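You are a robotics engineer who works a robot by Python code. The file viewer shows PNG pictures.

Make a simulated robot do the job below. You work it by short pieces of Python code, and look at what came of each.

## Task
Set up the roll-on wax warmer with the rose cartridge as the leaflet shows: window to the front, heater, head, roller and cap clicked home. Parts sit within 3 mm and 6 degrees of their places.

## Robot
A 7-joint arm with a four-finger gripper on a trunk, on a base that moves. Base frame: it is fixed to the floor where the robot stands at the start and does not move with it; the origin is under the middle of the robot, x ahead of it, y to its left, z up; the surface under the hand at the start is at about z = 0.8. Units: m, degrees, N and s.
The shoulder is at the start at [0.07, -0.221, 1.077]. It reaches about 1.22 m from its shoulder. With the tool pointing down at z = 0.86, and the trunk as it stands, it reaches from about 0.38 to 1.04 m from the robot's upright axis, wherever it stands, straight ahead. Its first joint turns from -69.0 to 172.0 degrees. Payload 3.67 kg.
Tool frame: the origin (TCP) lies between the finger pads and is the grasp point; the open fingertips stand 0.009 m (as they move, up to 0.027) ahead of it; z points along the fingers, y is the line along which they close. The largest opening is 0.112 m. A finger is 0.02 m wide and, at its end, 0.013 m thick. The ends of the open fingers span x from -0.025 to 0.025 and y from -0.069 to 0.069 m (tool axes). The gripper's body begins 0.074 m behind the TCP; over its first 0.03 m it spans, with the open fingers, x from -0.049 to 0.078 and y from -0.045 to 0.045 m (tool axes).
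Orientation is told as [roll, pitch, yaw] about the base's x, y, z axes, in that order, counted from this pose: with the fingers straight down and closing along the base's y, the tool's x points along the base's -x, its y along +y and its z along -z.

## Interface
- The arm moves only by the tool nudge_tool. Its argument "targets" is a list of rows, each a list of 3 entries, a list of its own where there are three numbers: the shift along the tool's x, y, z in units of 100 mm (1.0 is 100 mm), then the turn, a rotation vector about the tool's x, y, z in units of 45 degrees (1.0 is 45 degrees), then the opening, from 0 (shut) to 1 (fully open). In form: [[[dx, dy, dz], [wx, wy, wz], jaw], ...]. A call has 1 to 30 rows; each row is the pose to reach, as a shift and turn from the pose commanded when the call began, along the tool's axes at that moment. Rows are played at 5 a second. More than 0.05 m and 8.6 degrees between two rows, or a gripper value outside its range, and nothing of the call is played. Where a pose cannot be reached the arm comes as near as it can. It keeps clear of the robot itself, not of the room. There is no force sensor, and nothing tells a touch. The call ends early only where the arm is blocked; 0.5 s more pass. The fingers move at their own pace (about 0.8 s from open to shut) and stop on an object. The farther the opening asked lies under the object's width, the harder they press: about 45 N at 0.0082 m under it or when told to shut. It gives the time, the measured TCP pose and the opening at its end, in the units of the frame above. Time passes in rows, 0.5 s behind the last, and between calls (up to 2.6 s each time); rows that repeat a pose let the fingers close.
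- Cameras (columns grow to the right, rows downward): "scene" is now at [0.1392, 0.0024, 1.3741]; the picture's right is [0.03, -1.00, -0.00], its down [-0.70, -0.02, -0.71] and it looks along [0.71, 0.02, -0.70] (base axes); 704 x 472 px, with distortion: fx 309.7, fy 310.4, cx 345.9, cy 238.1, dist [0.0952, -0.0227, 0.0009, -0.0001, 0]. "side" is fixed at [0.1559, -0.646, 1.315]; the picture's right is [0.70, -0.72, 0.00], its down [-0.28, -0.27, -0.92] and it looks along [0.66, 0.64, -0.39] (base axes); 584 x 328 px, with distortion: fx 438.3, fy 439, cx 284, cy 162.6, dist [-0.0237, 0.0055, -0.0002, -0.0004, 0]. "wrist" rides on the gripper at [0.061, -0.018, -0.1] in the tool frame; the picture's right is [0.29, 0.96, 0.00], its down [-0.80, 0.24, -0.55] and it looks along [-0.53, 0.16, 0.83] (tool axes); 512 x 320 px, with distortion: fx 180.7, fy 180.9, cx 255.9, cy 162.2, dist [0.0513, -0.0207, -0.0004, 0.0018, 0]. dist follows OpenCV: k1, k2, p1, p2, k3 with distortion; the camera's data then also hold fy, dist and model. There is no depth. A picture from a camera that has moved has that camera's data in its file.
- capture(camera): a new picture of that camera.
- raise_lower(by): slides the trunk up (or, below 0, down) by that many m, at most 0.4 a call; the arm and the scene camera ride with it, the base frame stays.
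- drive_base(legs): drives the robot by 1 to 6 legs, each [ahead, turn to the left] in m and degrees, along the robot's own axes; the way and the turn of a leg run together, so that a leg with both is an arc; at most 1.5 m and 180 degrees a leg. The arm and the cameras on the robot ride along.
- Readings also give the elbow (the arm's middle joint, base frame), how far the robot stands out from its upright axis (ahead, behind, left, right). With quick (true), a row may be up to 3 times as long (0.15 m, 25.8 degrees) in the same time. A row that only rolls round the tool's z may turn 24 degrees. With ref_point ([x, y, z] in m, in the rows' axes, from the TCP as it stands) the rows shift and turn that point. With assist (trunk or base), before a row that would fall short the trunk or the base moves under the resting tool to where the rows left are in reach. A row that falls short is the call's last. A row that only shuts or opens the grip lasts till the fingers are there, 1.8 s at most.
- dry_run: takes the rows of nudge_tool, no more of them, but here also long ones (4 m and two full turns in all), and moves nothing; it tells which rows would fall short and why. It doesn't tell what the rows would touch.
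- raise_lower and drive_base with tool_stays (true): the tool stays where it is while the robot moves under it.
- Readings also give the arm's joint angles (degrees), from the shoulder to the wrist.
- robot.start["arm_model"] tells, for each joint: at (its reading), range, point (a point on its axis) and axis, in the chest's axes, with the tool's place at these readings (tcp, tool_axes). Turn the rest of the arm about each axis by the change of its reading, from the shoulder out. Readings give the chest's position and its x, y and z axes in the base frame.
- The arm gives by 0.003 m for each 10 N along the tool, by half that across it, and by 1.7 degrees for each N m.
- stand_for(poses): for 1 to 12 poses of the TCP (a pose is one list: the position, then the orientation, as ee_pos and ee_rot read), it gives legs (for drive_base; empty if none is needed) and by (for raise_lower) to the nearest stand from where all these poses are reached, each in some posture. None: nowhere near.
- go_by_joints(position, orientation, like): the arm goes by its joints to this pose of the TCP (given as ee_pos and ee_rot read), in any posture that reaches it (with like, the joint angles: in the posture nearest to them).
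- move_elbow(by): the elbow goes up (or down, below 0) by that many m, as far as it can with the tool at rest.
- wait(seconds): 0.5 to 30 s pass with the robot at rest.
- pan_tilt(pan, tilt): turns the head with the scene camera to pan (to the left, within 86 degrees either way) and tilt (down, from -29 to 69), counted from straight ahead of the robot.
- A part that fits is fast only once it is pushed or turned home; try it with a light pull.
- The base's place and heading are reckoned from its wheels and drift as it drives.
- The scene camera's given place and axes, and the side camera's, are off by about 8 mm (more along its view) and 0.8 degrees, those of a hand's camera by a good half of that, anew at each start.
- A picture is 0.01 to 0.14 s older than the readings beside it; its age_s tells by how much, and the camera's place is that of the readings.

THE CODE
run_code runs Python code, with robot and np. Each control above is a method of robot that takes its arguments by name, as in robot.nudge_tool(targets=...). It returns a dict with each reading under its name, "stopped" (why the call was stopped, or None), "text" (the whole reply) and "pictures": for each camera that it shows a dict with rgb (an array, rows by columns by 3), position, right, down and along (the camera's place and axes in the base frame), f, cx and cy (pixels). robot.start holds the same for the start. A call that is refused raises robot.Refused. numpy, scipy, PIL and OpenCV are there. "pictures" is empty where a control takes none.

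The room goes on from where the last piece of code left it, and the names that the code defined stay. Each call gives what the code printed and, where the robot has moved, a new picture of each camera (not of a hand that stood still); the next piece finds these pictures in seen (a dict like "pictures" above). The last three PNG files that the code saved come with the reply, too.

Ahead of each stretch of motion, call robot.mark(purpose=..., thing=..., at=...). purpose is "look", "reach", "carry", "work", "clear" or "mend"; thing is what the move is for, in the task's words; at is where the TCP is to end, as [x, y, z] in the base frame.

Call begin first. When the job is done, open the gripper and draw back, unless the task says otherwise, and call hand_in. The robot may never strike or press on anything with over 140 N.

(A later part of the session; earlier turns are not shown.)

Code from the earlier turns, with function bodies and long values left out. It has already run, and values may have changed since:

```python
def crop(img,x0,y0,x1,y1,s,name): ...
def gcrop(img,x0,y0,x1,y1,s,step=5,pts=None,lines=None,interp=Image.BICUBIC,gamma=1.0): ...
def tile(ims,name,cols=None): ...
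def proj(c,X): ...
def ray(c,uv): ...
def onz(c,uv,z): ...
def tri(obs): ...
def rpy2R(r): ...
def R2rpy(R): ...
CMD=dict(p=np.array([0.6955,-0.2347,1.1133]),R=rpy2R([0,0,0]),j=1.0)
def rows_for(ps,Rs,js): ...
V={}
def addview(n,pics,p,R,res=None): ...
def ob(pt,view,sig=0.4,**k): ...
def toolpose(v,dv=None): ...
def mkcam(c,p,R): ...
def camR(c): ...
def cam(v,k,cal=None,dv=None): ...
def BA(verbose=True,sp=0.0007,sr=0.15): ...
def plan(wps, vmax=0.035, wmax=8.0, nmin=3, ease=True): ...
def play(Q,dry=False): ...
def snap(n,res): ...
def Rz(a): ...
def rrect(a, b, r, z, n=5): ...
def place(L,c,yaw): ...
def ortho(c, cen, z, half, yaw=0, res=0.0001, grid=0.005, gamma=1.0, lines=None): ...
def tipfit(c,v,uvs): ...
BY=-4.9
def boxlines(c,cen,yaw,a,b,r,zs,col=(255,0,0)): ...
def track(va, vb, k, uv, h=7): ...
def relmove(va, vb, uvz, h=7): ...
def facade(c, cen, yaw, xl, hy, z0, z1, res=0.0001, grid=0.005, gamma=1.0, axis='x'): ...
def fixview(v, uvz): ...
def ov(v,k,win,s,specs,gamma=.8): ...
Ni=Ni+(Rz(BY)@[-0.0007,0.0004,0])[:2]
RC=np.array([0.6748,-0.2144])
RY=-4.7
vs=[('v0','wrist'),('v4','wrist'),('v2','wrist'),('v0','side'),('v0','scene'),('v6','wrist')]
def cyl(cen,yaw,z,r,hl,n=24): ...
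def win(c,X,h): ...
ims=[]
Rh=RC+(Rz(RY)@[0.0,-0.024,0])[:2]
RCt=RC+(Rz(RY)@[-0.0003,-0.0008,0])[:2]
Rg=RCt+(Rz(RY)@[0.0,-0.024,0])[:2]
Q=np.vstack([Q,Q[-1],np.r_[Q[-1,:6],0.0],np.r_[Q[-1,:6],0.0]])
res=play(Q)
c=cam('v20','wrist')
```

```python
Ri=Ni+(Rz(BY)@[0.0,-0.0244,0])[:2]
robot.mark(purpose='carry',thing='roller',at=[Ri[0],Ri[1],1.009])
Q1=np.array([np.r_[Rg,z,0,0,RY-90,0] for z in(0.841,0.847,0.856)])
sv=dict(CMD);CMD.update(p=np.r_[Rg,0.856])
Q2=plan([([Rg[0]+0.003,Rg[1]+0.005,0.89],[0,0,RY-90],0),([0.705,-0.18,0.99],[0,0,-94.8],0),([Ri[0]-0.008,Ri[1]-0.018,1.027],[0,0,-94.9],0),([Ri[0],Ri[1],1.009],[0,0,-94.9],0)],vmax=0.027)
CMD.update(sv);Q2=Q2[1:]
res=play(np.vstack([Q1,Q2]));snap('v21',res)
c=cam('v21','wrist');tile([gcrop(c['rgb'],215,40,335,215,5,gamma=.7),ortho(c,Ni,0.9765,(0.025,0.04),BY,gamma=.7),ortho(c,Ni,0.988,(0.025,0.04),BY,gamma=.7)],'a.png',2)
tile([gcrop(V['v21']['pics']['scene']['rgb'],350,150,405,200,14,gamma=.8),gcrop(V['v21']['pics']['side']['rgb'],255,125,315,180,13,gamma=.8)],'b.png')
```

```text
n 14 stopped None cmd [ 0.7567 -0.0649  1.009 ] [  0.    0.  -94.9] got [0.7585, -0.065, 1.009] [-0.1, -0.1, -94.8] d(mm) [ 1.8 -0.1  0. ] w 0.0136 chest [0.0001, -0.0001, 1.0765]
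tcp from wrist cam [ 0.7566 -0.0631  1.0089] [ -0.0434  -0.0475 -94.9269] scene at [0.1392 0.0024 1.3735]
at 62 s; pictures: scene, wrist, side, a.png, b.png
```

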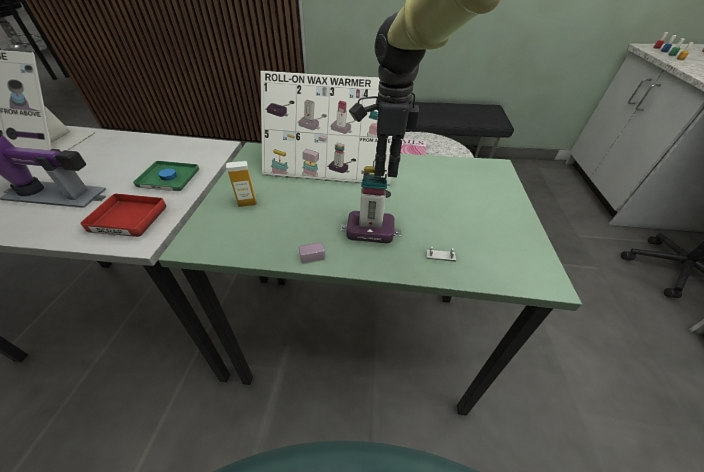

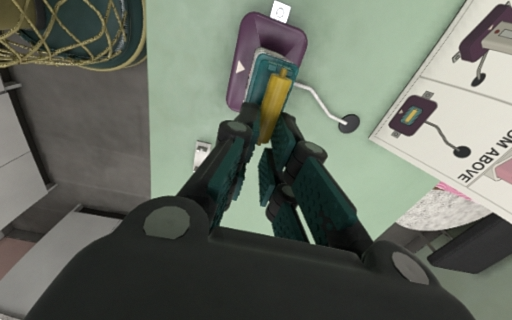

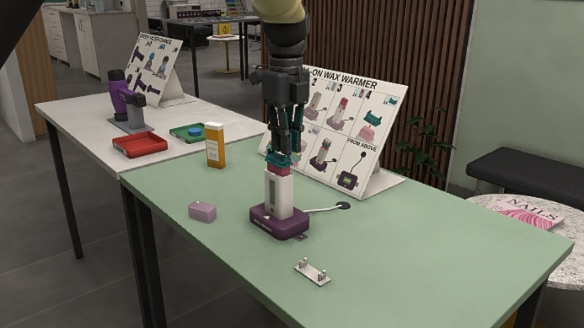

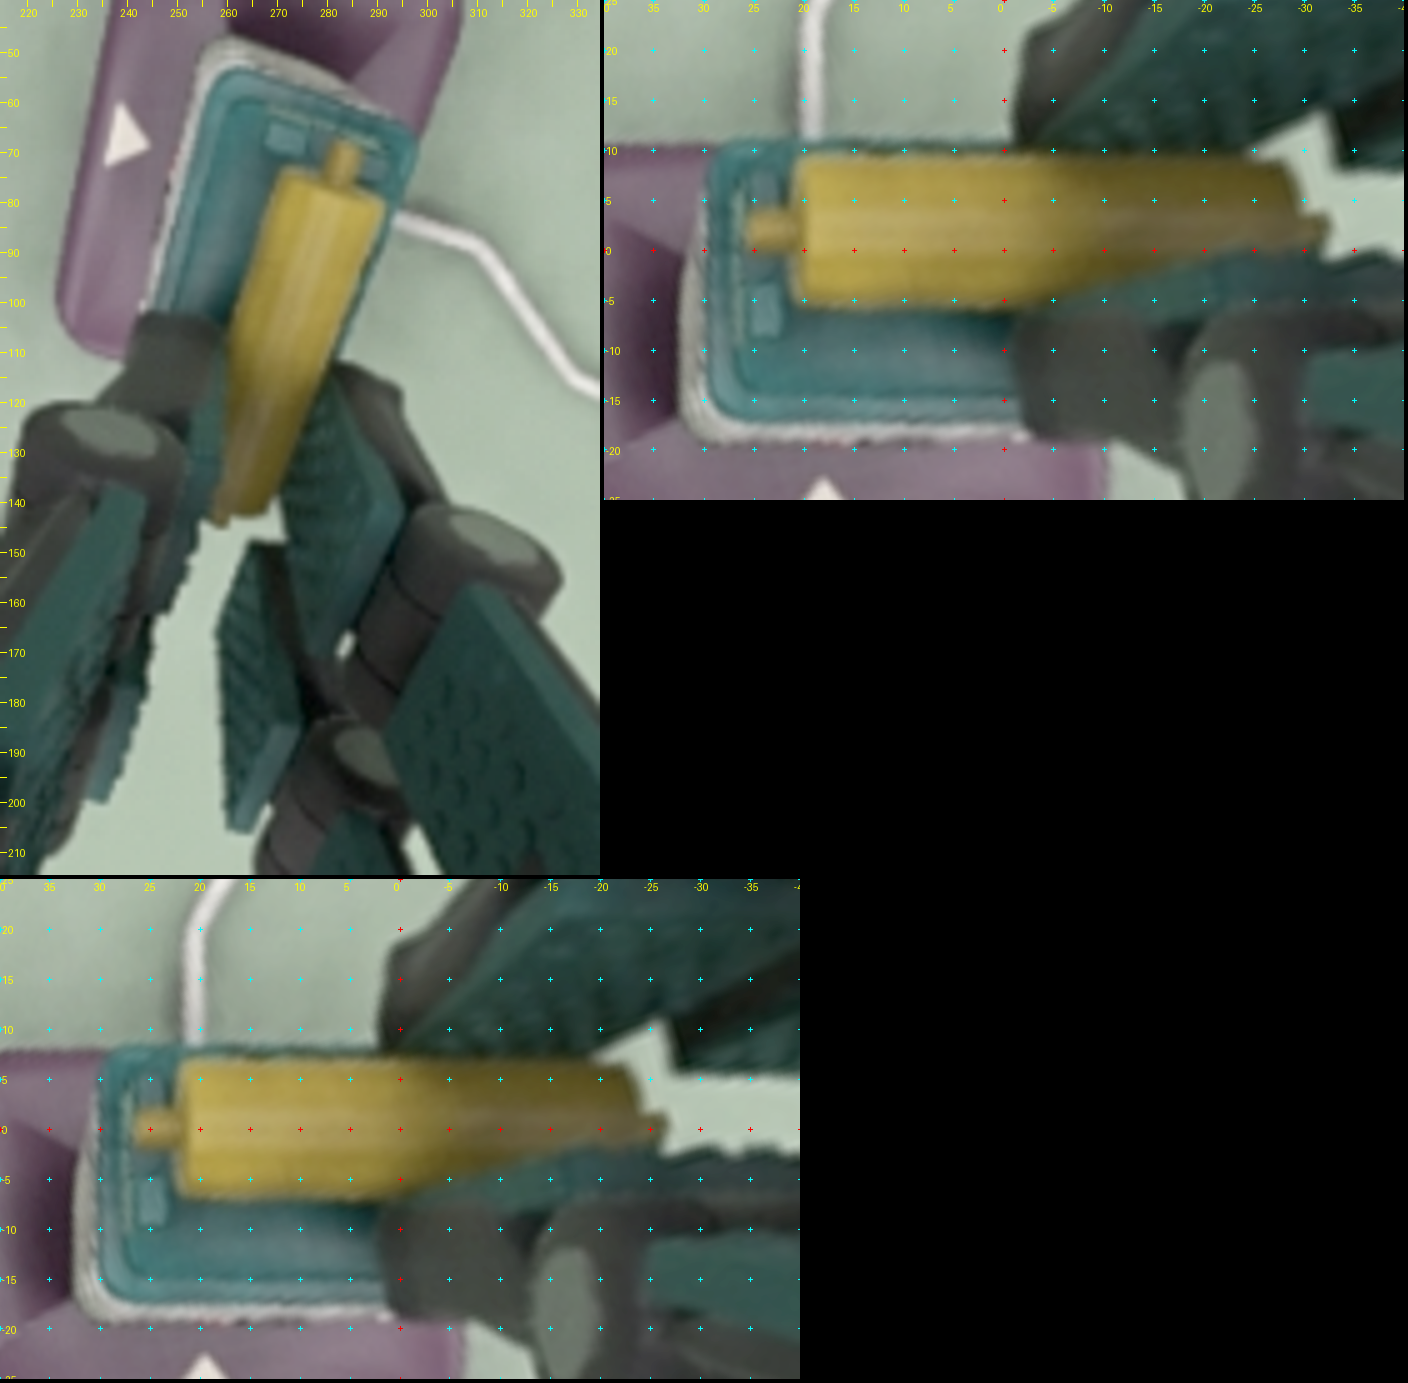

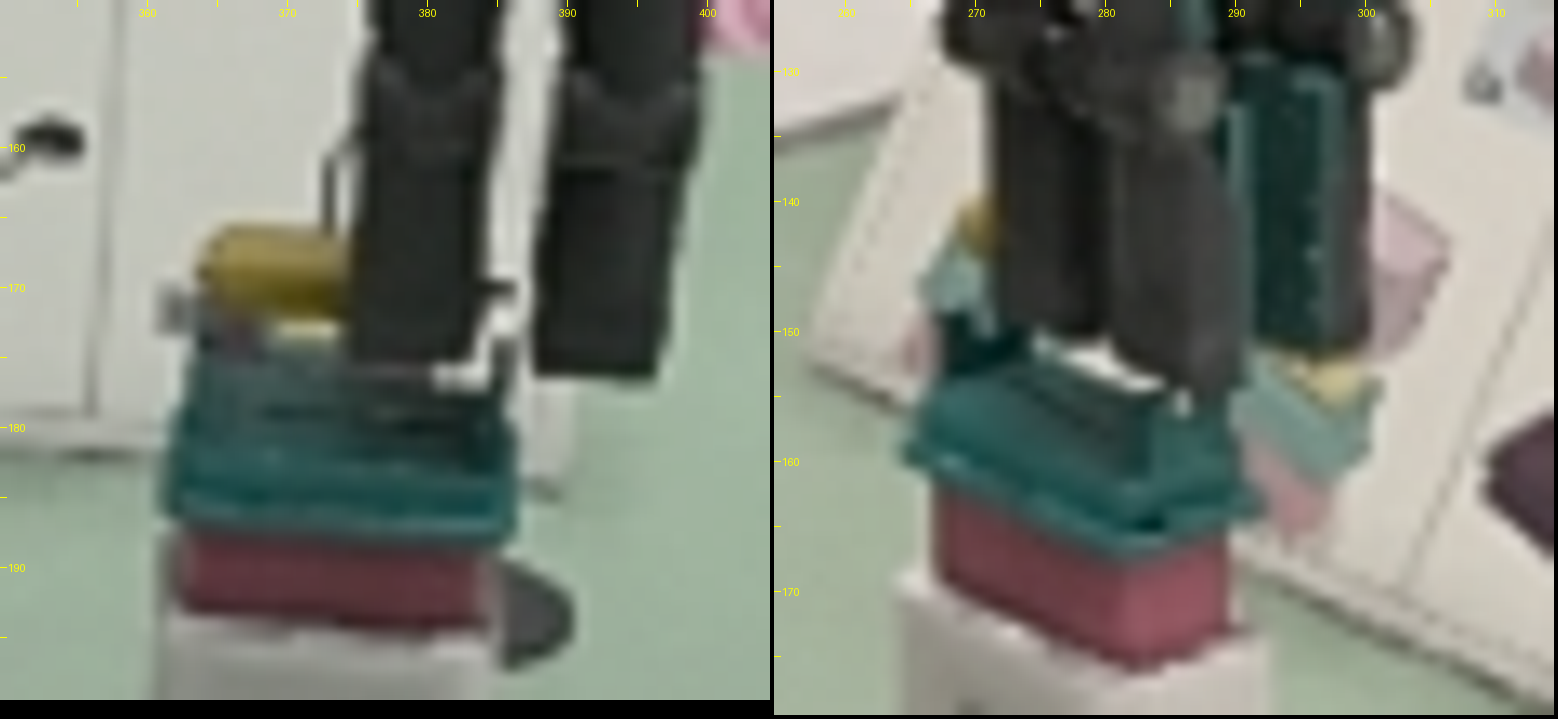

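```python
c=cam('v21','wrist');e=Ni+(Rz(BY)@[0,0.024,0])[:2];e0=RCt+(Rz(RY)@[0,0.024,0])[:2]
tile([ortho(c,e,0.9765,(0.018,0.012),BY,res=0.00004,grid=0.002,gamma=.7),ortho(c,e,0.988,(0.018,0.012),BY,res=0.00004,grid=0.002,gamma=.7),ortho(cam('v20','wrist'),e0,0.8215,(0.018,0.012),RY,res=0.00004,grid=0.002,gamma=.7)],'a.png')
```

```text
at 62 s; pictures: a.png
```

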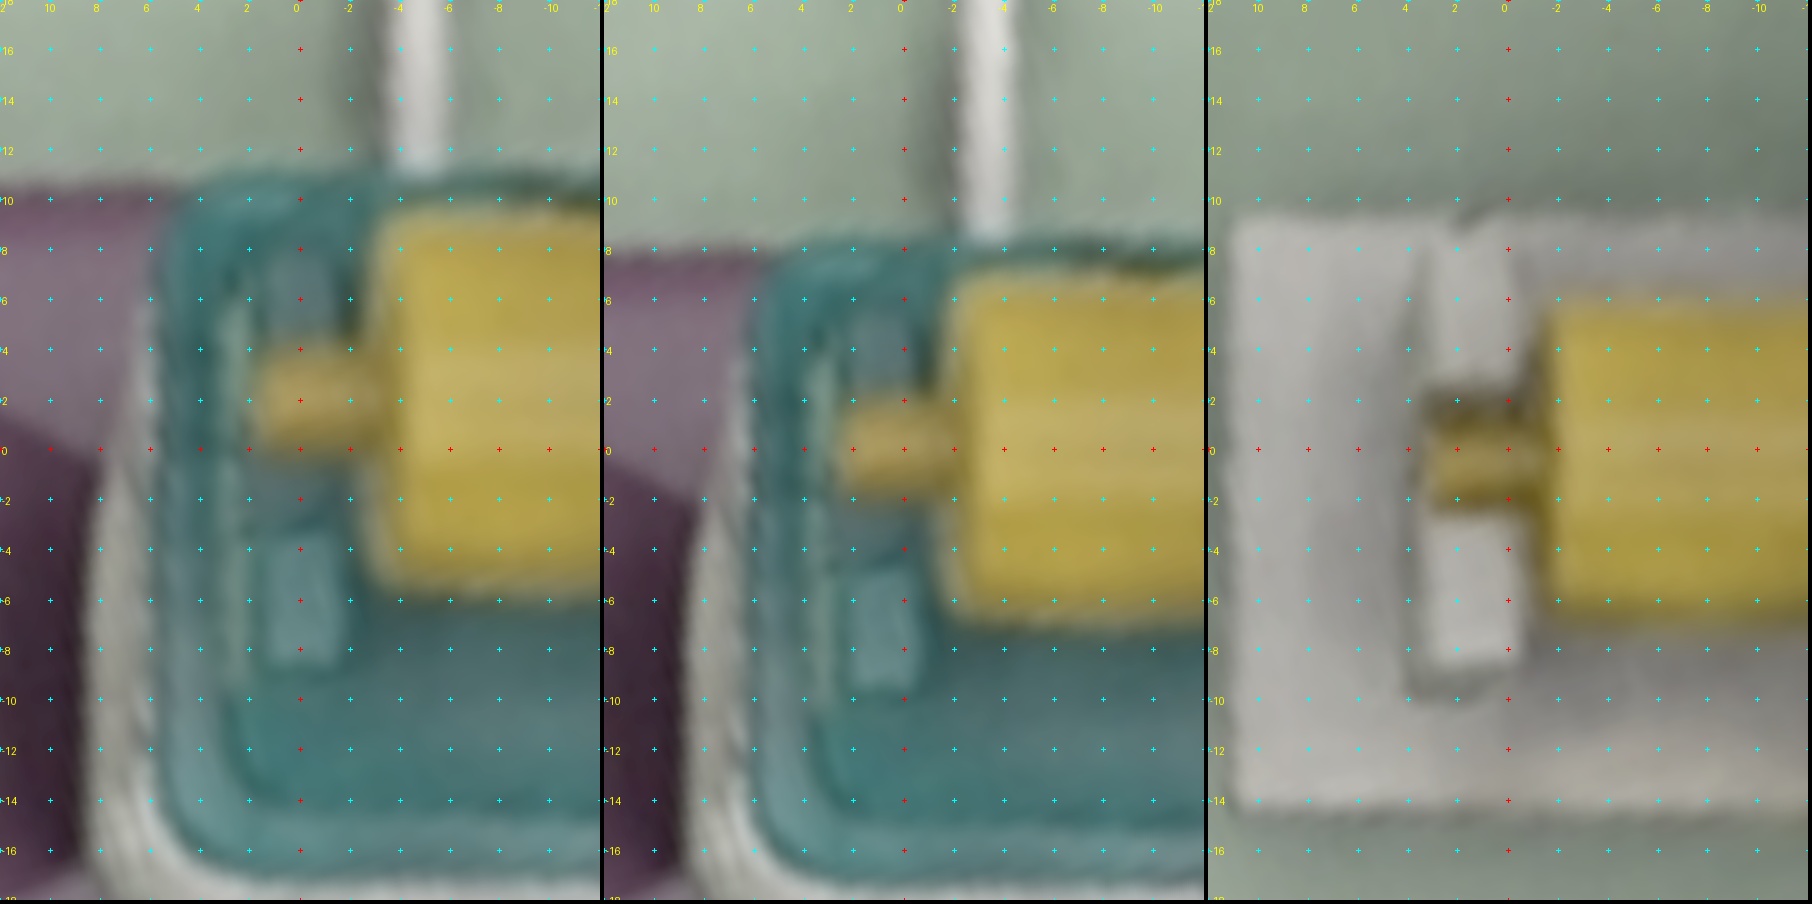

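```python
Ri=Ri+(Rz(BY)@[-0.00035,-0.0009,0])[:2]
robot.mark(purpose='carry',thing='roller',at=[Ri[0],Ri[1],0.995])
res=play(np.array([np.r_[Ri,z,0,0,-94.9,0] for z in(1.007,1.004,1.001,0.998,0.995)]))
snap('v22',res)
pts=[(281,12,.80),(274,3,.80),(290,8,.80),(252,13,.825),(307,38,.825),(369,138,.80),(349,124,.80),(240,67,.83),(413,115,.83),(461,152,.9)]
print(relmove('v21','v22',pts,9))
V['v22']['p']=V['v21']['p']+relmove('v21','v22',pts,9)[0]/1000
c=cam('v22','wrist');tile([gcrop(c['rgb'],215,40,335,215,5,gamma=.7),ortho(c,Ni,0.9755,(0.025,0.04),BY,gamma=.7)],'a.png',2)
tile([gcrop(V['v22']['pics']['scene']['rgb'],350,150,405,200,14,gamma=.8),gcrop(V['v22']['pics']['side']['rgb'],255,125,315,180,13,gamma=.8)],'b.png')
```

```text
n 5 stopped None cmd [ 0.7563 -0.0658  0.995 ] [  0.    0.  -94.9] got [0.7567, -0.065, 0.9943] [-0.1, -0.2, -94.8] d(mm) [ 0.4  0.8 -0.7] w 0.0136 chest [0.0003, -0.0001, 1.0764]
tcp from wrist cam [ 0.7546 -0.0637  0.9947] [ -0.0071  -0.0901 -94.8885] scene at [0.1395 0.0025 1.3735]
(array([ -0.4 ,  -0.71, -13.82]), array([-0.05, -0.06,  0.03]), array([-0.1, -0.2, -0.5, 10.6,  0.1,  0. ,  0.2, -0. , -0. ,  0. , -0.1, -0.1,  0. , -0.1,  0. , -0.1, -0.1, -0. ,  0.2,  0.1]))
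at 63 s; pictures: scene, wrist, side, a.png, b.png
```

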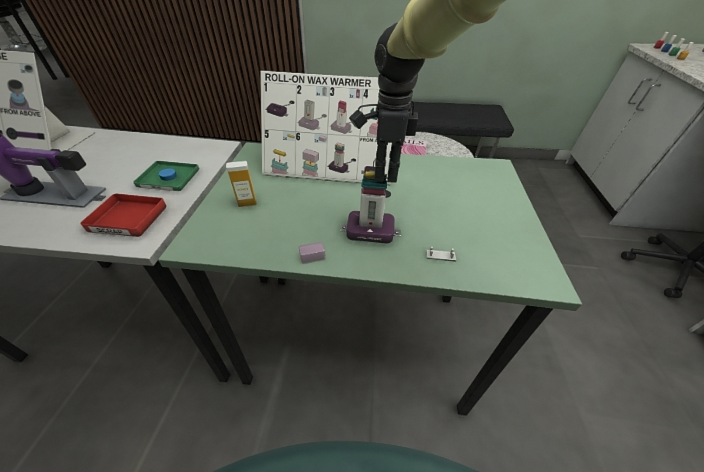

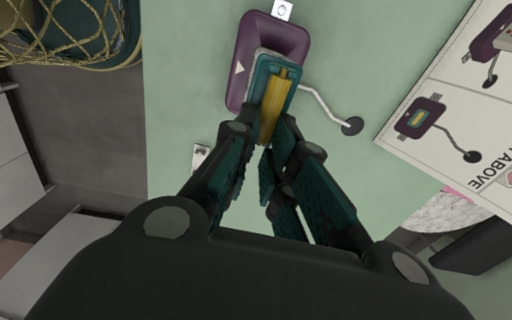

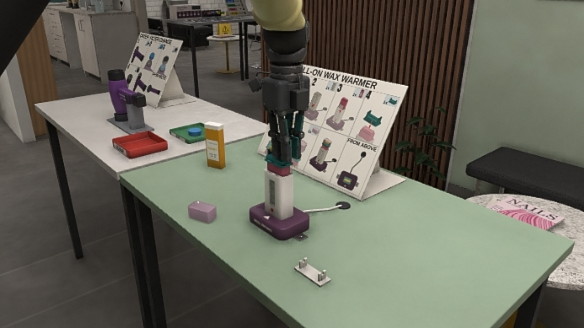

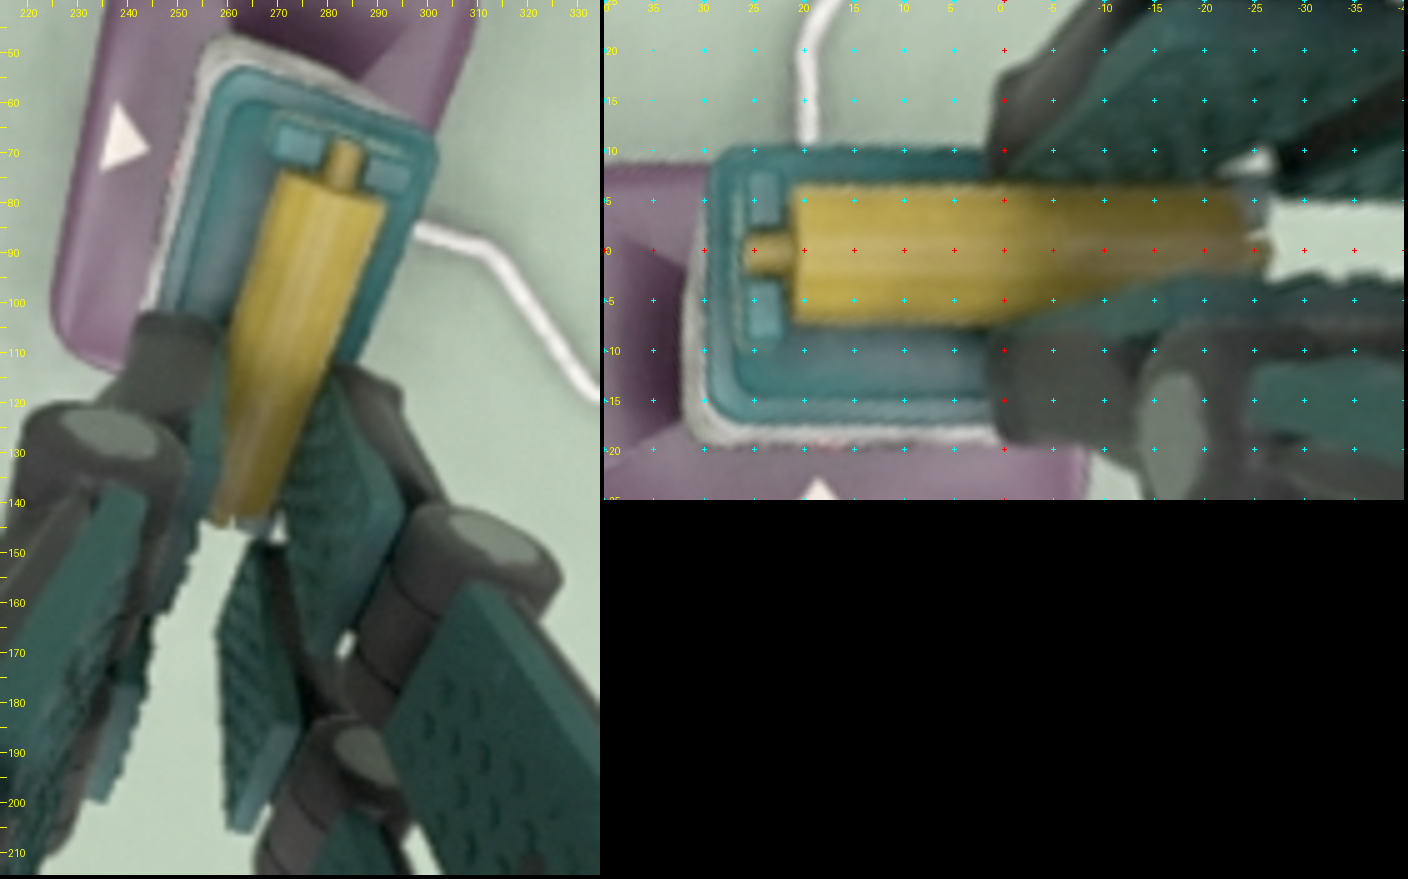

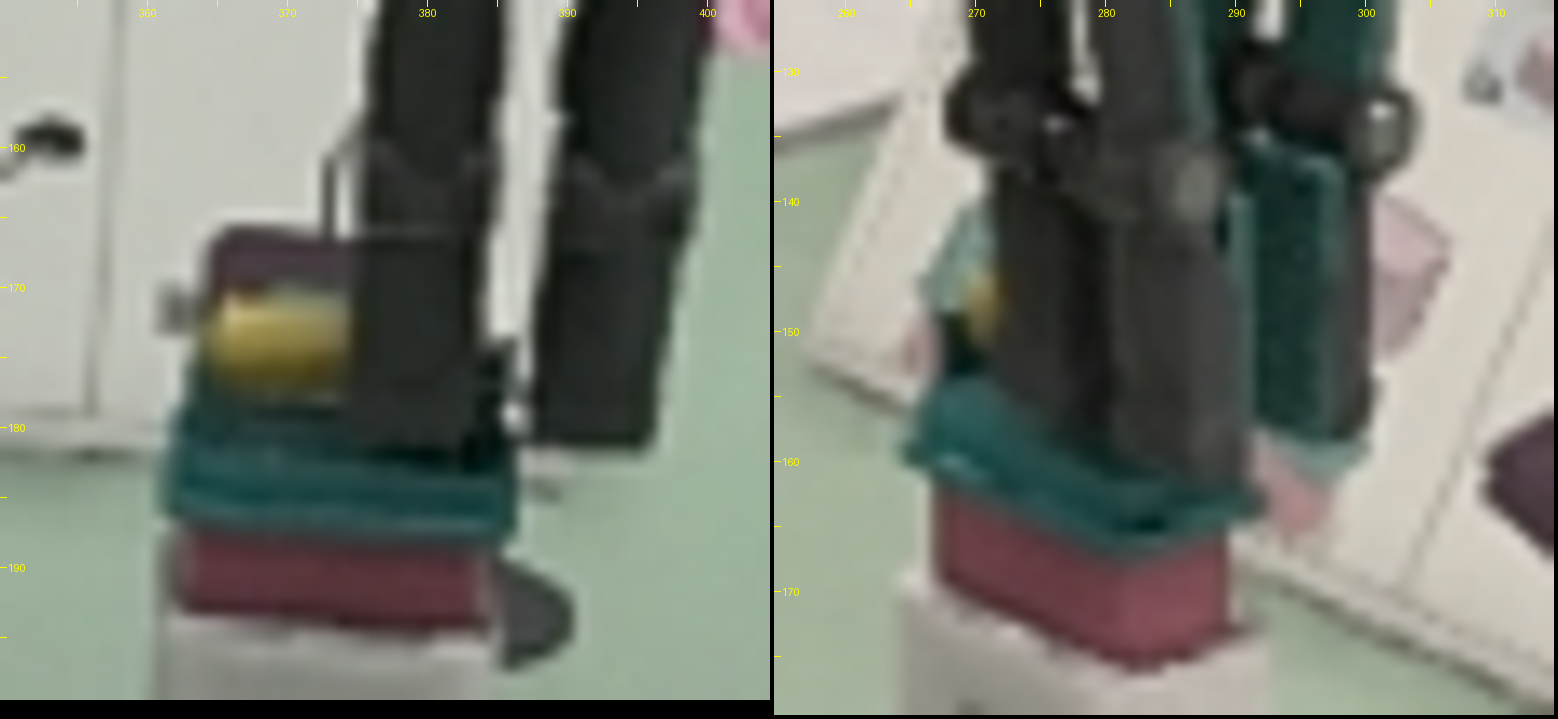

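```python
robot.mark(purpose='work',thing='roller',at=[Ri[0],Ri[1],0.992])
res=play(np.array([np.r_[Ri,z,0,0,-94.9,0] for z in(0.992,0.989,0.987,0.985)]))
snap('v23',res)
pts=[(282,10,.80),(252,11,.825),(309,38,.825),(374,141,.80),(352,126,.80),(240,67,.83),(419,117,.83),(473,157,.9)]
m=relmove('v22','v23',pts,9);print(m)
V['v23']['p']=V['v22']['p']+m[0]/1000
c=cam('v23','wrist');tile([gcrop(c['rgb'],215,40,335,215,5,gamma=.7),ortho(c,Ni,0.9755,(0.025,0.04),BY,gamma=.7)],'a.png',2)
tile([gcrop(V['v23']['pics']['scene']['rgb'],350,150,405,200,14,gamma=.8),gcrop(V['v23']['pics']['side']['rgb'],255,125,315,180,13,gamma=.8)],'b.png')
print(track('v22','v23','wrist',[(283,71),(289,81),(271,76),(258,143)],4))
```

```text
n 4 stopped None cmd [ 0.7563 -0.0658  0.985 ] [  0.    0.  -94.9] got [0.7567, -0.0656, 0.9929] [0.2, 0.2, -94.8] d(mm) [0.4 0.2 7.9] w 0.0136 chest [-0.001, -0.0012, 1.0778]
tcp from wrist cam [ 0.7562 -0.0648  0.9917] [  0.1436   0.2353 -94.8698] scene at [0.1382 0.0021 1.3747]
(array([-0.03, -0.24, -3.45]), array([ 0.16, -0.13, -0.  ]), array([-0. ,  0. ,  0. ,  0. , -0. , -0.1,  0. , -0.1,  0. , -0. , -0. , -0. ,  0.1,  0. , -0. ,  0.1]))
[[283.2206  70.7616]
 [288.5931  81.4394]
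 [271.1962  76.4879]
 [258.0498 143.3841]]
at 64 s; pictures: scene, wrist, side, a.png, b.png
```

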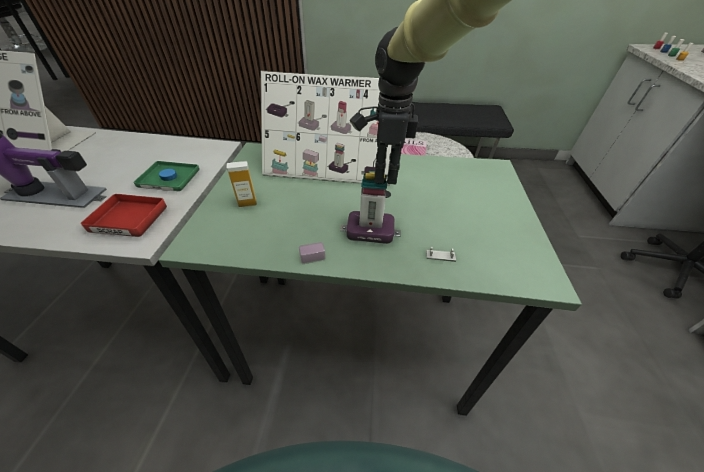

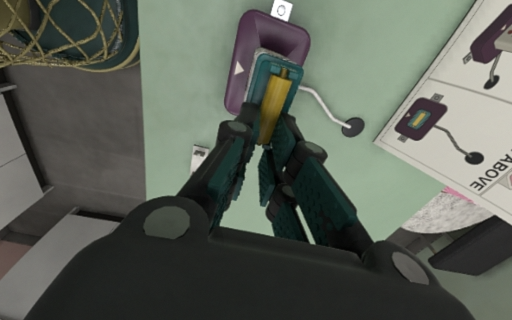

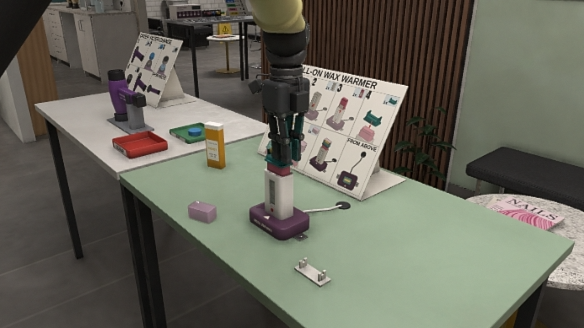

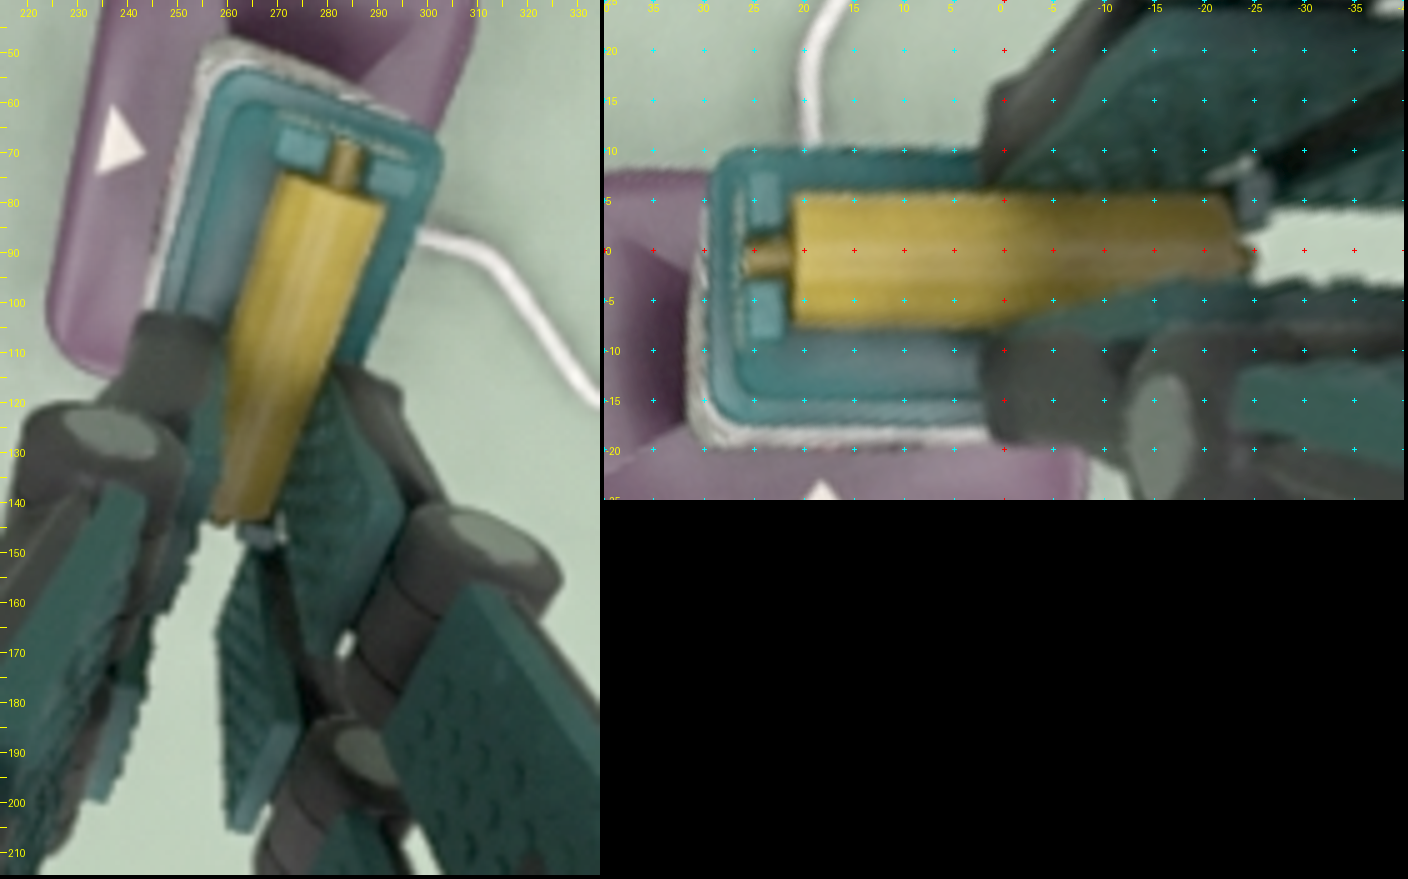

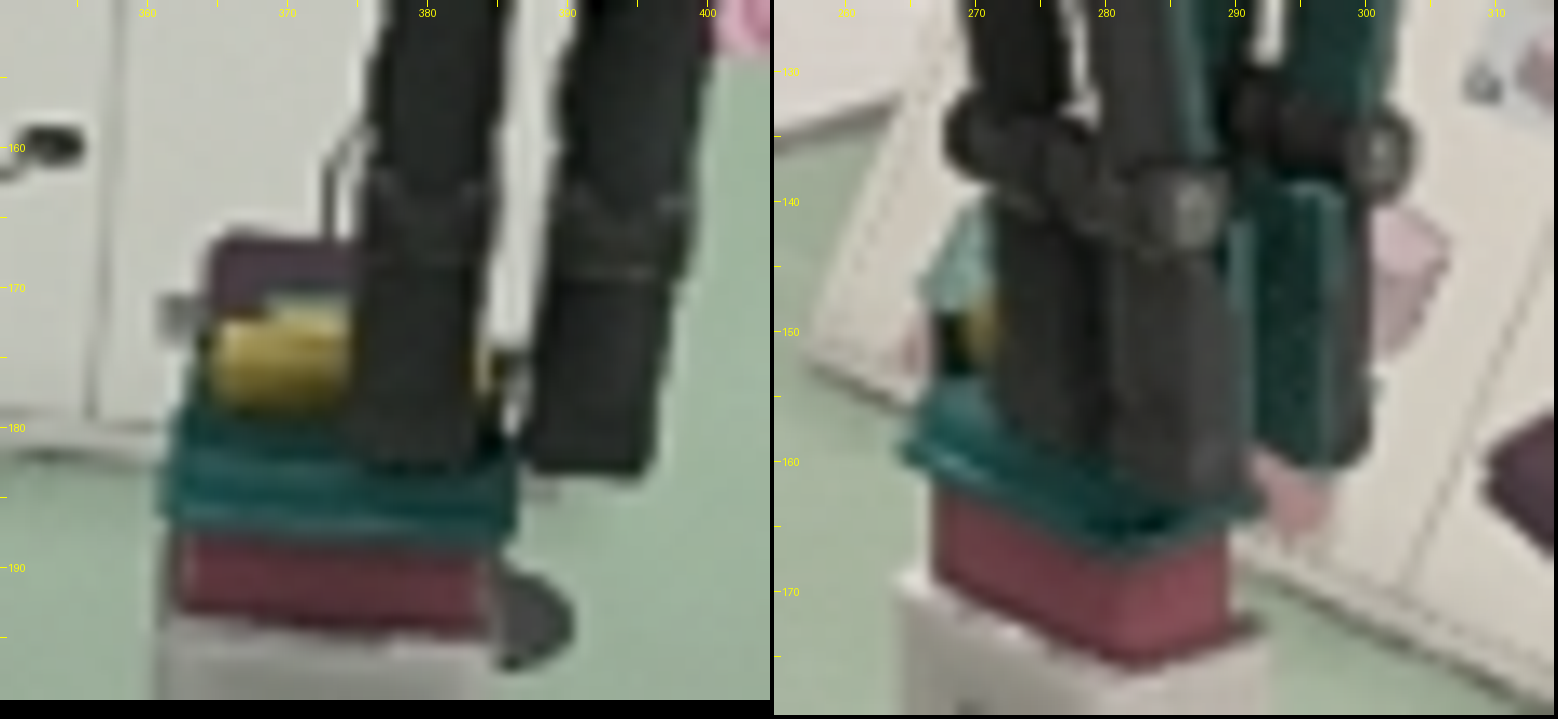

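```python
robot.mark(purpose='work',thing='roller',at=[Ri[0],Ri[1],0.9955])
res=play(np.array([np.r_[Ri,z,0,0,-94.9,0] for z in(0.990,0.9935,0.9955)]))
snap('v24',res)
pts=[(282,10,.80),(252,11,.825),(309,38,.825),(375,142,.80),(353,127,.80),(240,67,.83),(420,118,.83),(475,158,.9)]
m=relmove('v23','v24',pts,9);print(m)
hp=np.array([(274,69),(292,75),(265,147),(301,70)]);print('head in wrist picture moved',track('v23','v24','wrist',hp,4)-hp)
lp=np.array([(371,208),(371,213),(365,186),(383,187)]);print('scene: window, head',track('v23','v24','scene',lp,3)-lp, track('v23','v24','scene',[(369.5,230.5)],3)-[369.5,230.5])
lp=np.array([(272,191),(280,166),(266,159)]);print('side: window, head',track('v23','v24','side',lp,3)-lp)
tile([gcrop(V[v]['pics']['side']['rgb'],258,140,302,210,10,gamma=.8) for v in('v23','v24')]+[gcrop(V[v]['pics']['scene']['rgb'],352,165,392,228,11,gamma=.8) for v in('v23','v24')],'b.png')
tile([gcrop(V[v]['pics']['wrist']['rgb'],235,40,315,160,7,gamma=.7) for v in('v23','v24')],'a.png')
```

```text
n 3 stopped None cmd [ 0.7563 -0.0658  0.9955] [  0.    0.  -94.9] got [0.7559, -0.0655, 0.9942] [0.0, -0.3, -94.8] d(mm) [-0.4  0.3 -1.3] w 0.0136 chest [0.0008, -0.0008, 1.078]
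tcp from wrist cam [ 0.7562 -0.0633  0.9938] [  0.0304  -0.0825 -94.8655] scene at [0.1395 0.0022 1.3742]
(array([-0.1 ,  0.13,  2.52]), array([-0.22,  0.1 ,  0.01]), array([ 0. , -0. , -0. , -0. ,  0. ,  0. , -0. ,  0. , -0.1,  0. ,  0. ,  0. , -0.1,  0. ,  0.1, -0.1]))
head in wrist picture moved [[-0.0271 -0.0344]
 [ 0.0674 -0.0284]
 [-0.036  -0.0202]
 [ 0.2281 -0.1364]]
scene: window, head [[ 0.1066 -0.959 ]
 [ 0.1174 -0.793 ]
 [ 1.1305 -0.6319]
 [-0.4182 -0.5228]] [[0.0197 0.0268]]
side: window, head [[-0.0133 -0.7416]
 [ 6.0326 -3.8557]
 [ 0.0145 -0.7305]]
at 65 s; pictures: scene, wrist, side, b.png, a.png
```

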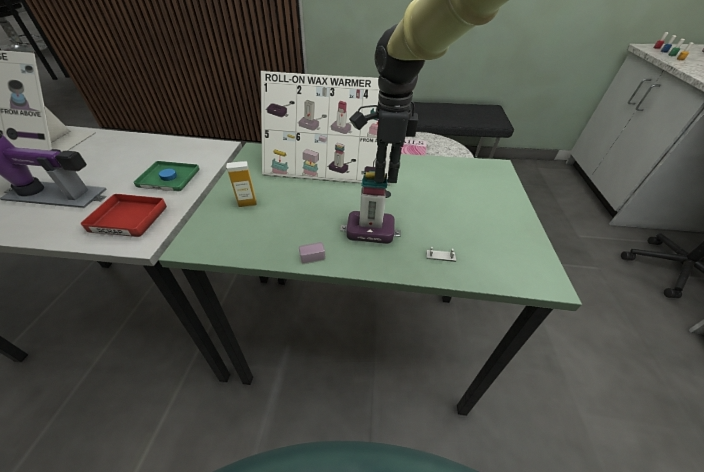

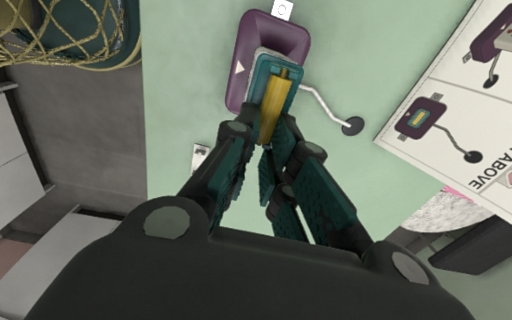

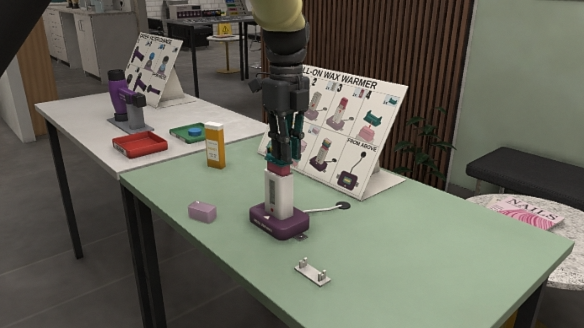

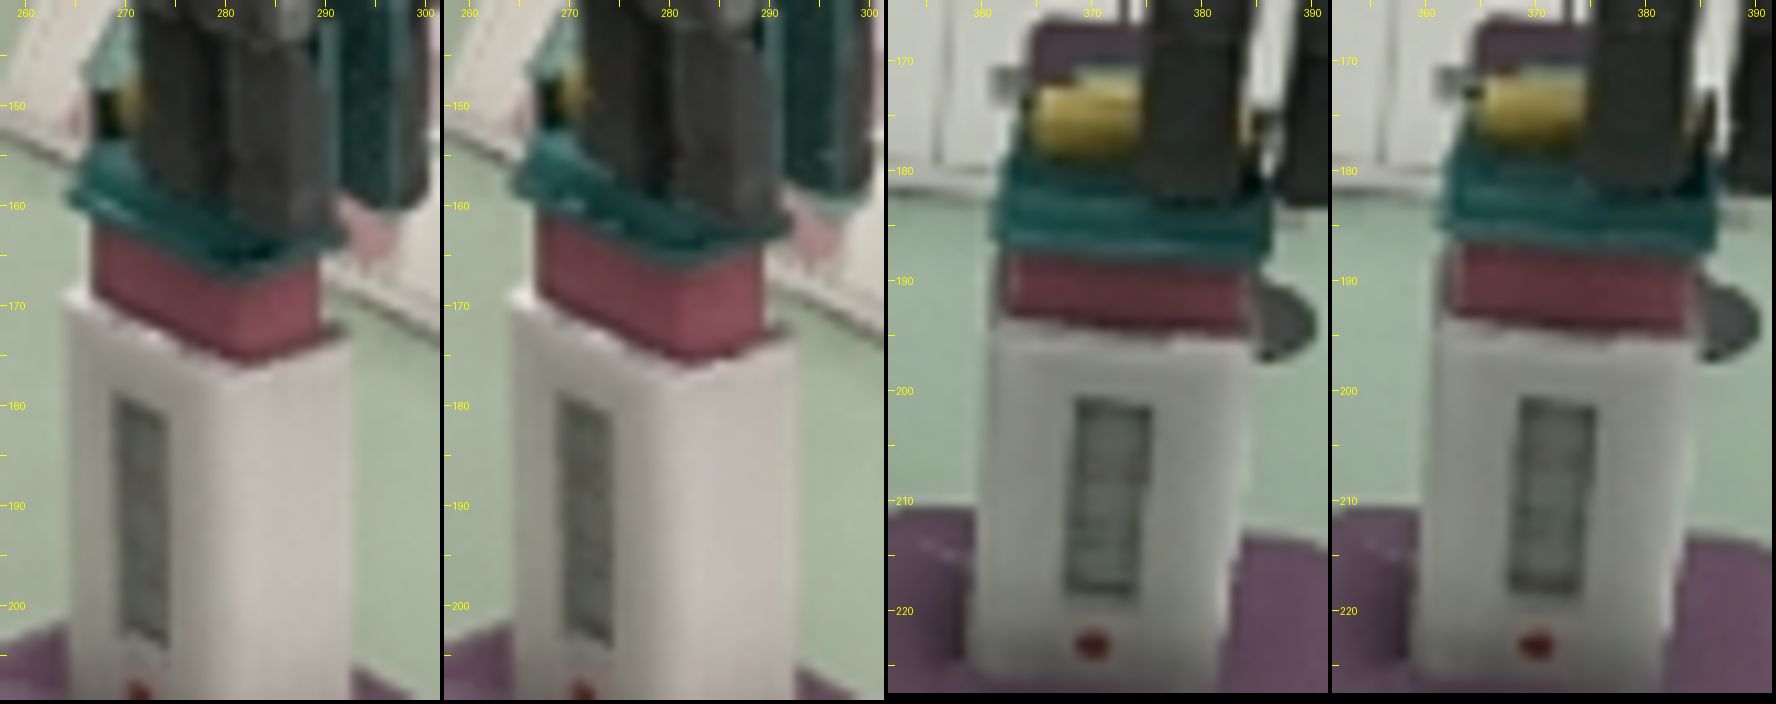

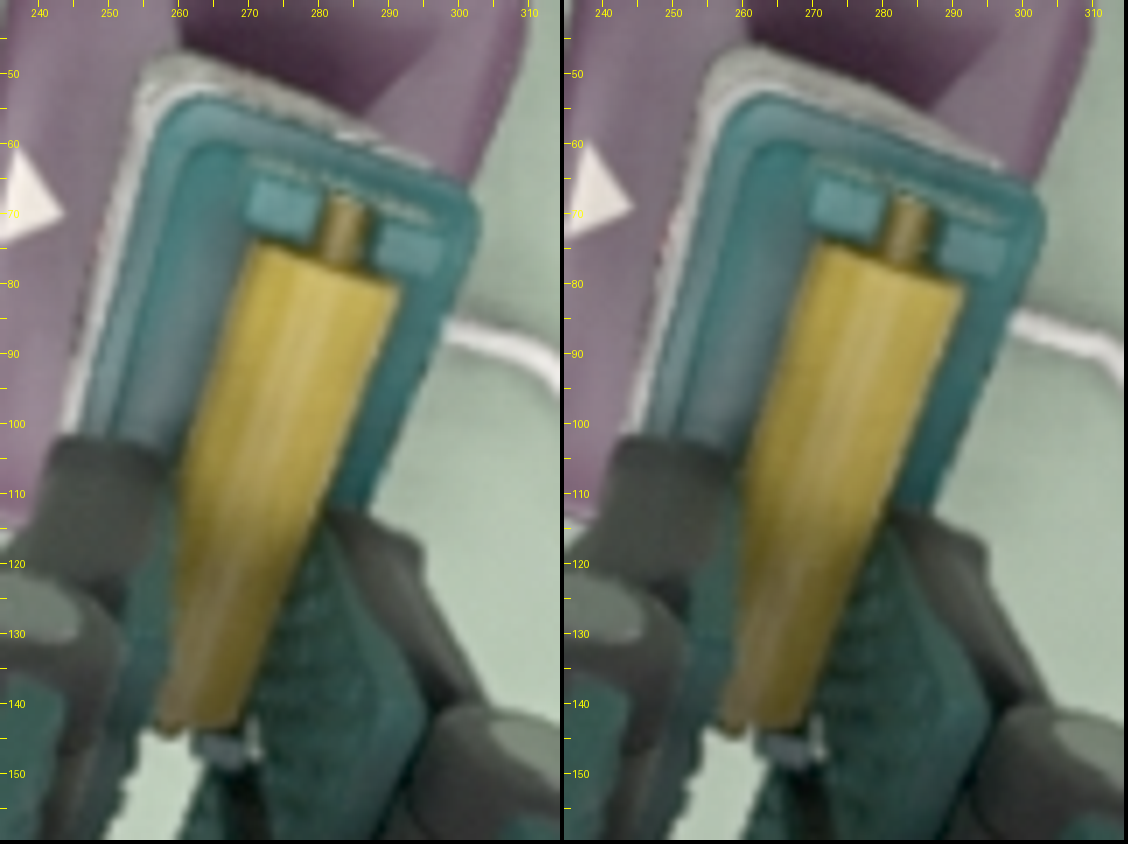

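```python
s0,d0,w0=cam('v0','scene'),cam('v0','side'),cam('v0','wrist')
K=[tri([(s0,np.array(a)),(d0,np.array(b)),(w0,np.array(c_))]) for a,b,c_ in(((300.2,254.4),(187,206.3),(437,101.3)),((324.6,250.2),(207.5,212),(407.3,102)),((321.7,241.3),(216,205.7),(401.3,117.5)),((298,245.4),(194.7,200),(428.5,117.3)))]
for k in K: print(k[0],k[1].round(1))
KP=np.mean([k[0] for k in K],0);e=K[0][0]+K[3][0]-K[1][0]-K[2][0];KY=np.degrees(np.arctan2(e[1],e[0]))-90;print(KP,KY)
vs=[('v0','scene'),('v0','side'),('v0','wrist'),('v10','wrist'),('v11','wrist'),('v14','wrist')]
tile([ortho(cam(v,k),KP,KP[2],(0.03,0.045),KY,res=0.00015) for v,k in vs],'a.png',3)
```

```text
[0.6337 0.1269 0.8284] [ 0.2  0.7 -0.  -0.5 -0.   0.3]
[0.6508 0.0711 0.8284] [-0.   0.4  0.3 -0.2  0.1  0. ]
[0.6809 0.0812 0.829 ] [-0.2  0.2 -0.  -0.4 -0.3 -0.2]
[0.6647 0.1378 0.8276] [-0.2  0.4  0.9 -0.   0.4 -0.1]
[0.6575 0.1043 0.8283] 16.45580218737939
at 65 s; pictures: a.png
```

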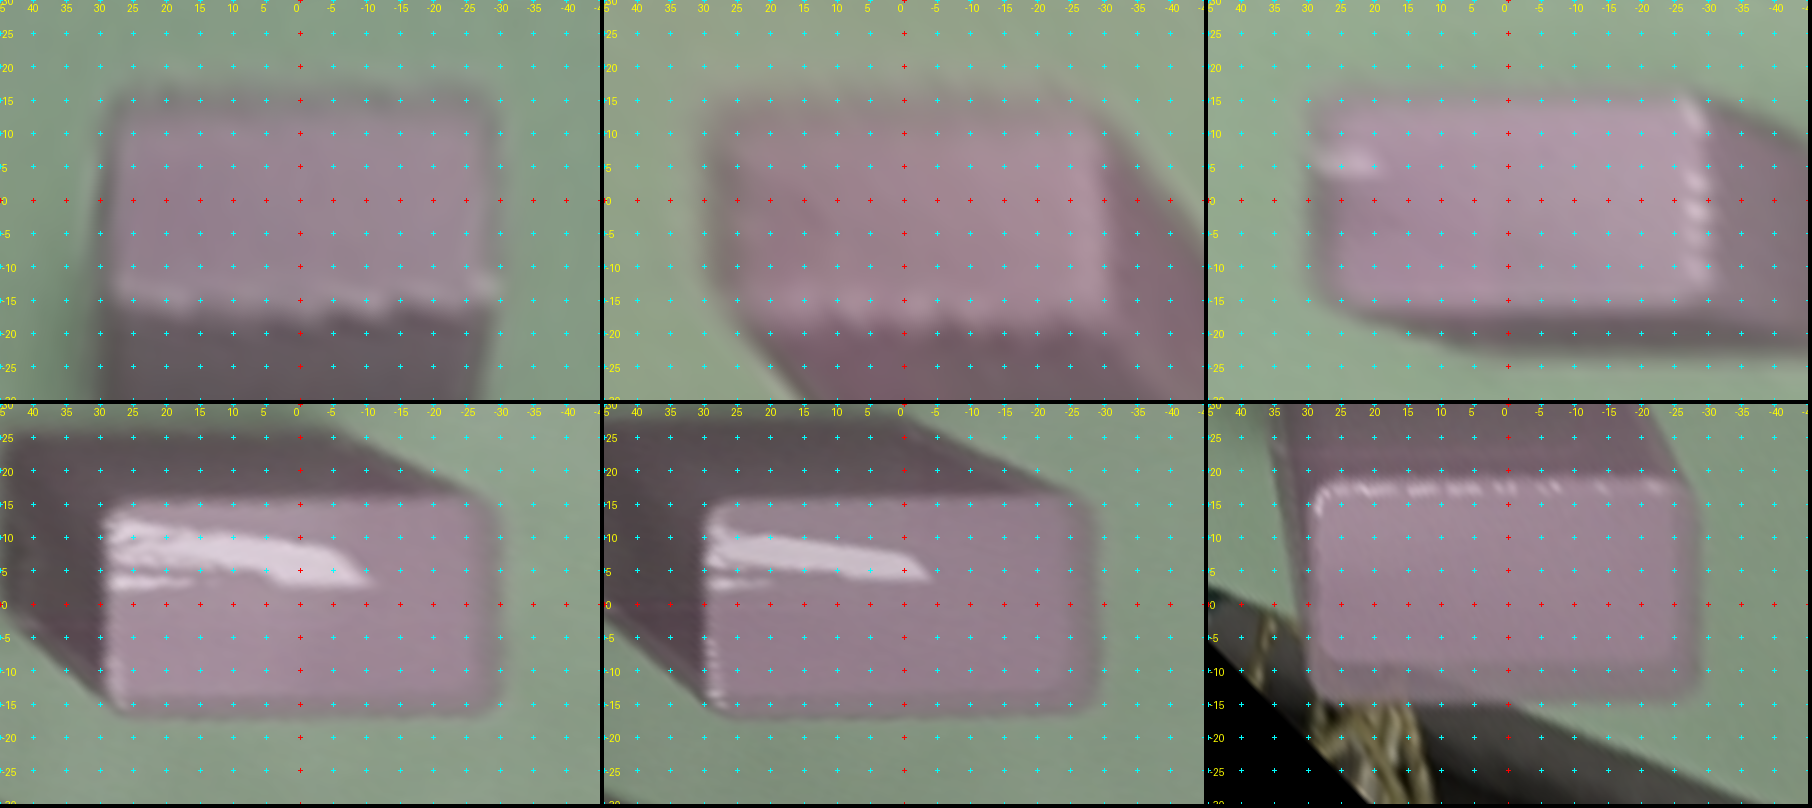

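```python
KP=KP[:2];KY=16.9
robot.mark(purpose='clear',thing='roller',at=[Ri[0],Ri[1],1.024])
res=play(np.array([np.r_[Ri,0.9925,0,0,-94.9,0],np.r_[Ri,0.9912,0,0,-94.9,0],np.r_[Ri,0.9912,0,0,-94.9,0],np.r_[Ri,0.9912,0,0,-94.9,0.32]]))
robot.mark(purpose='reach',thing='cap',at=[KP[0],KP[1],0.875])
Q=plan([([Ri[0]-0.001,Ri[1]+0.001,1.024],[0,0,-94.9],0.34),([0.70,0.03,1.022],[0,0,-84],0.48),([KP[0]+0.004,KP[1]-0.006,0.935],[0,0,KY-90.5],0.54),([KP[0],KP[1],0.875],[0,0,KY-90],0.54)],vmax=0.028)
res=play(Q);snap('v25',res)
c=cam('v25','wrist');tile([gcrop(c['rgb'],215,60,315,175,7,gamma=.8),ortho(c,KP,0.828,(0.03,0.045),KY,gamma=.8)],'a.png')
tile([gcrop(V['v25']['pics']['scene']['rgb'],350,160,400,205,14),gcrop(V['v25']['pics']['side']['rgb'],255,140,305,185,14)],'b.png')
```

```text
n 4 stopped None cmd [ 0.7563 -0.0658  0.9912] [  0.    0.  -94.9] got [0.7563, -0.0646, 0.9913] [0.0, -0.3, -94.8] d(mm) [0.  1.2 0.1] w 0.0351 chest [0.0006, -0.0007, 1.078]
n 15 stopped None cmd [0.6575 0.1043 0.875 ] [  0.    0.  -73.1] got [0.6572, 0.1044, 0.8737] [-0.2, 0.2, -72.9] d(mm) [-0.3  0.1 -1.3] w 0.0598 chest [0.0007, -0.0009, 1.076]
tcp from wrist cam [0.6574 0.1071 0.8744] [ -0.1622   0.2691 -73.1434] scene at [0.1392 0.0028 1.3733]
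at 70 s; pictures: scene, wrist, side, a.png, b.png
```

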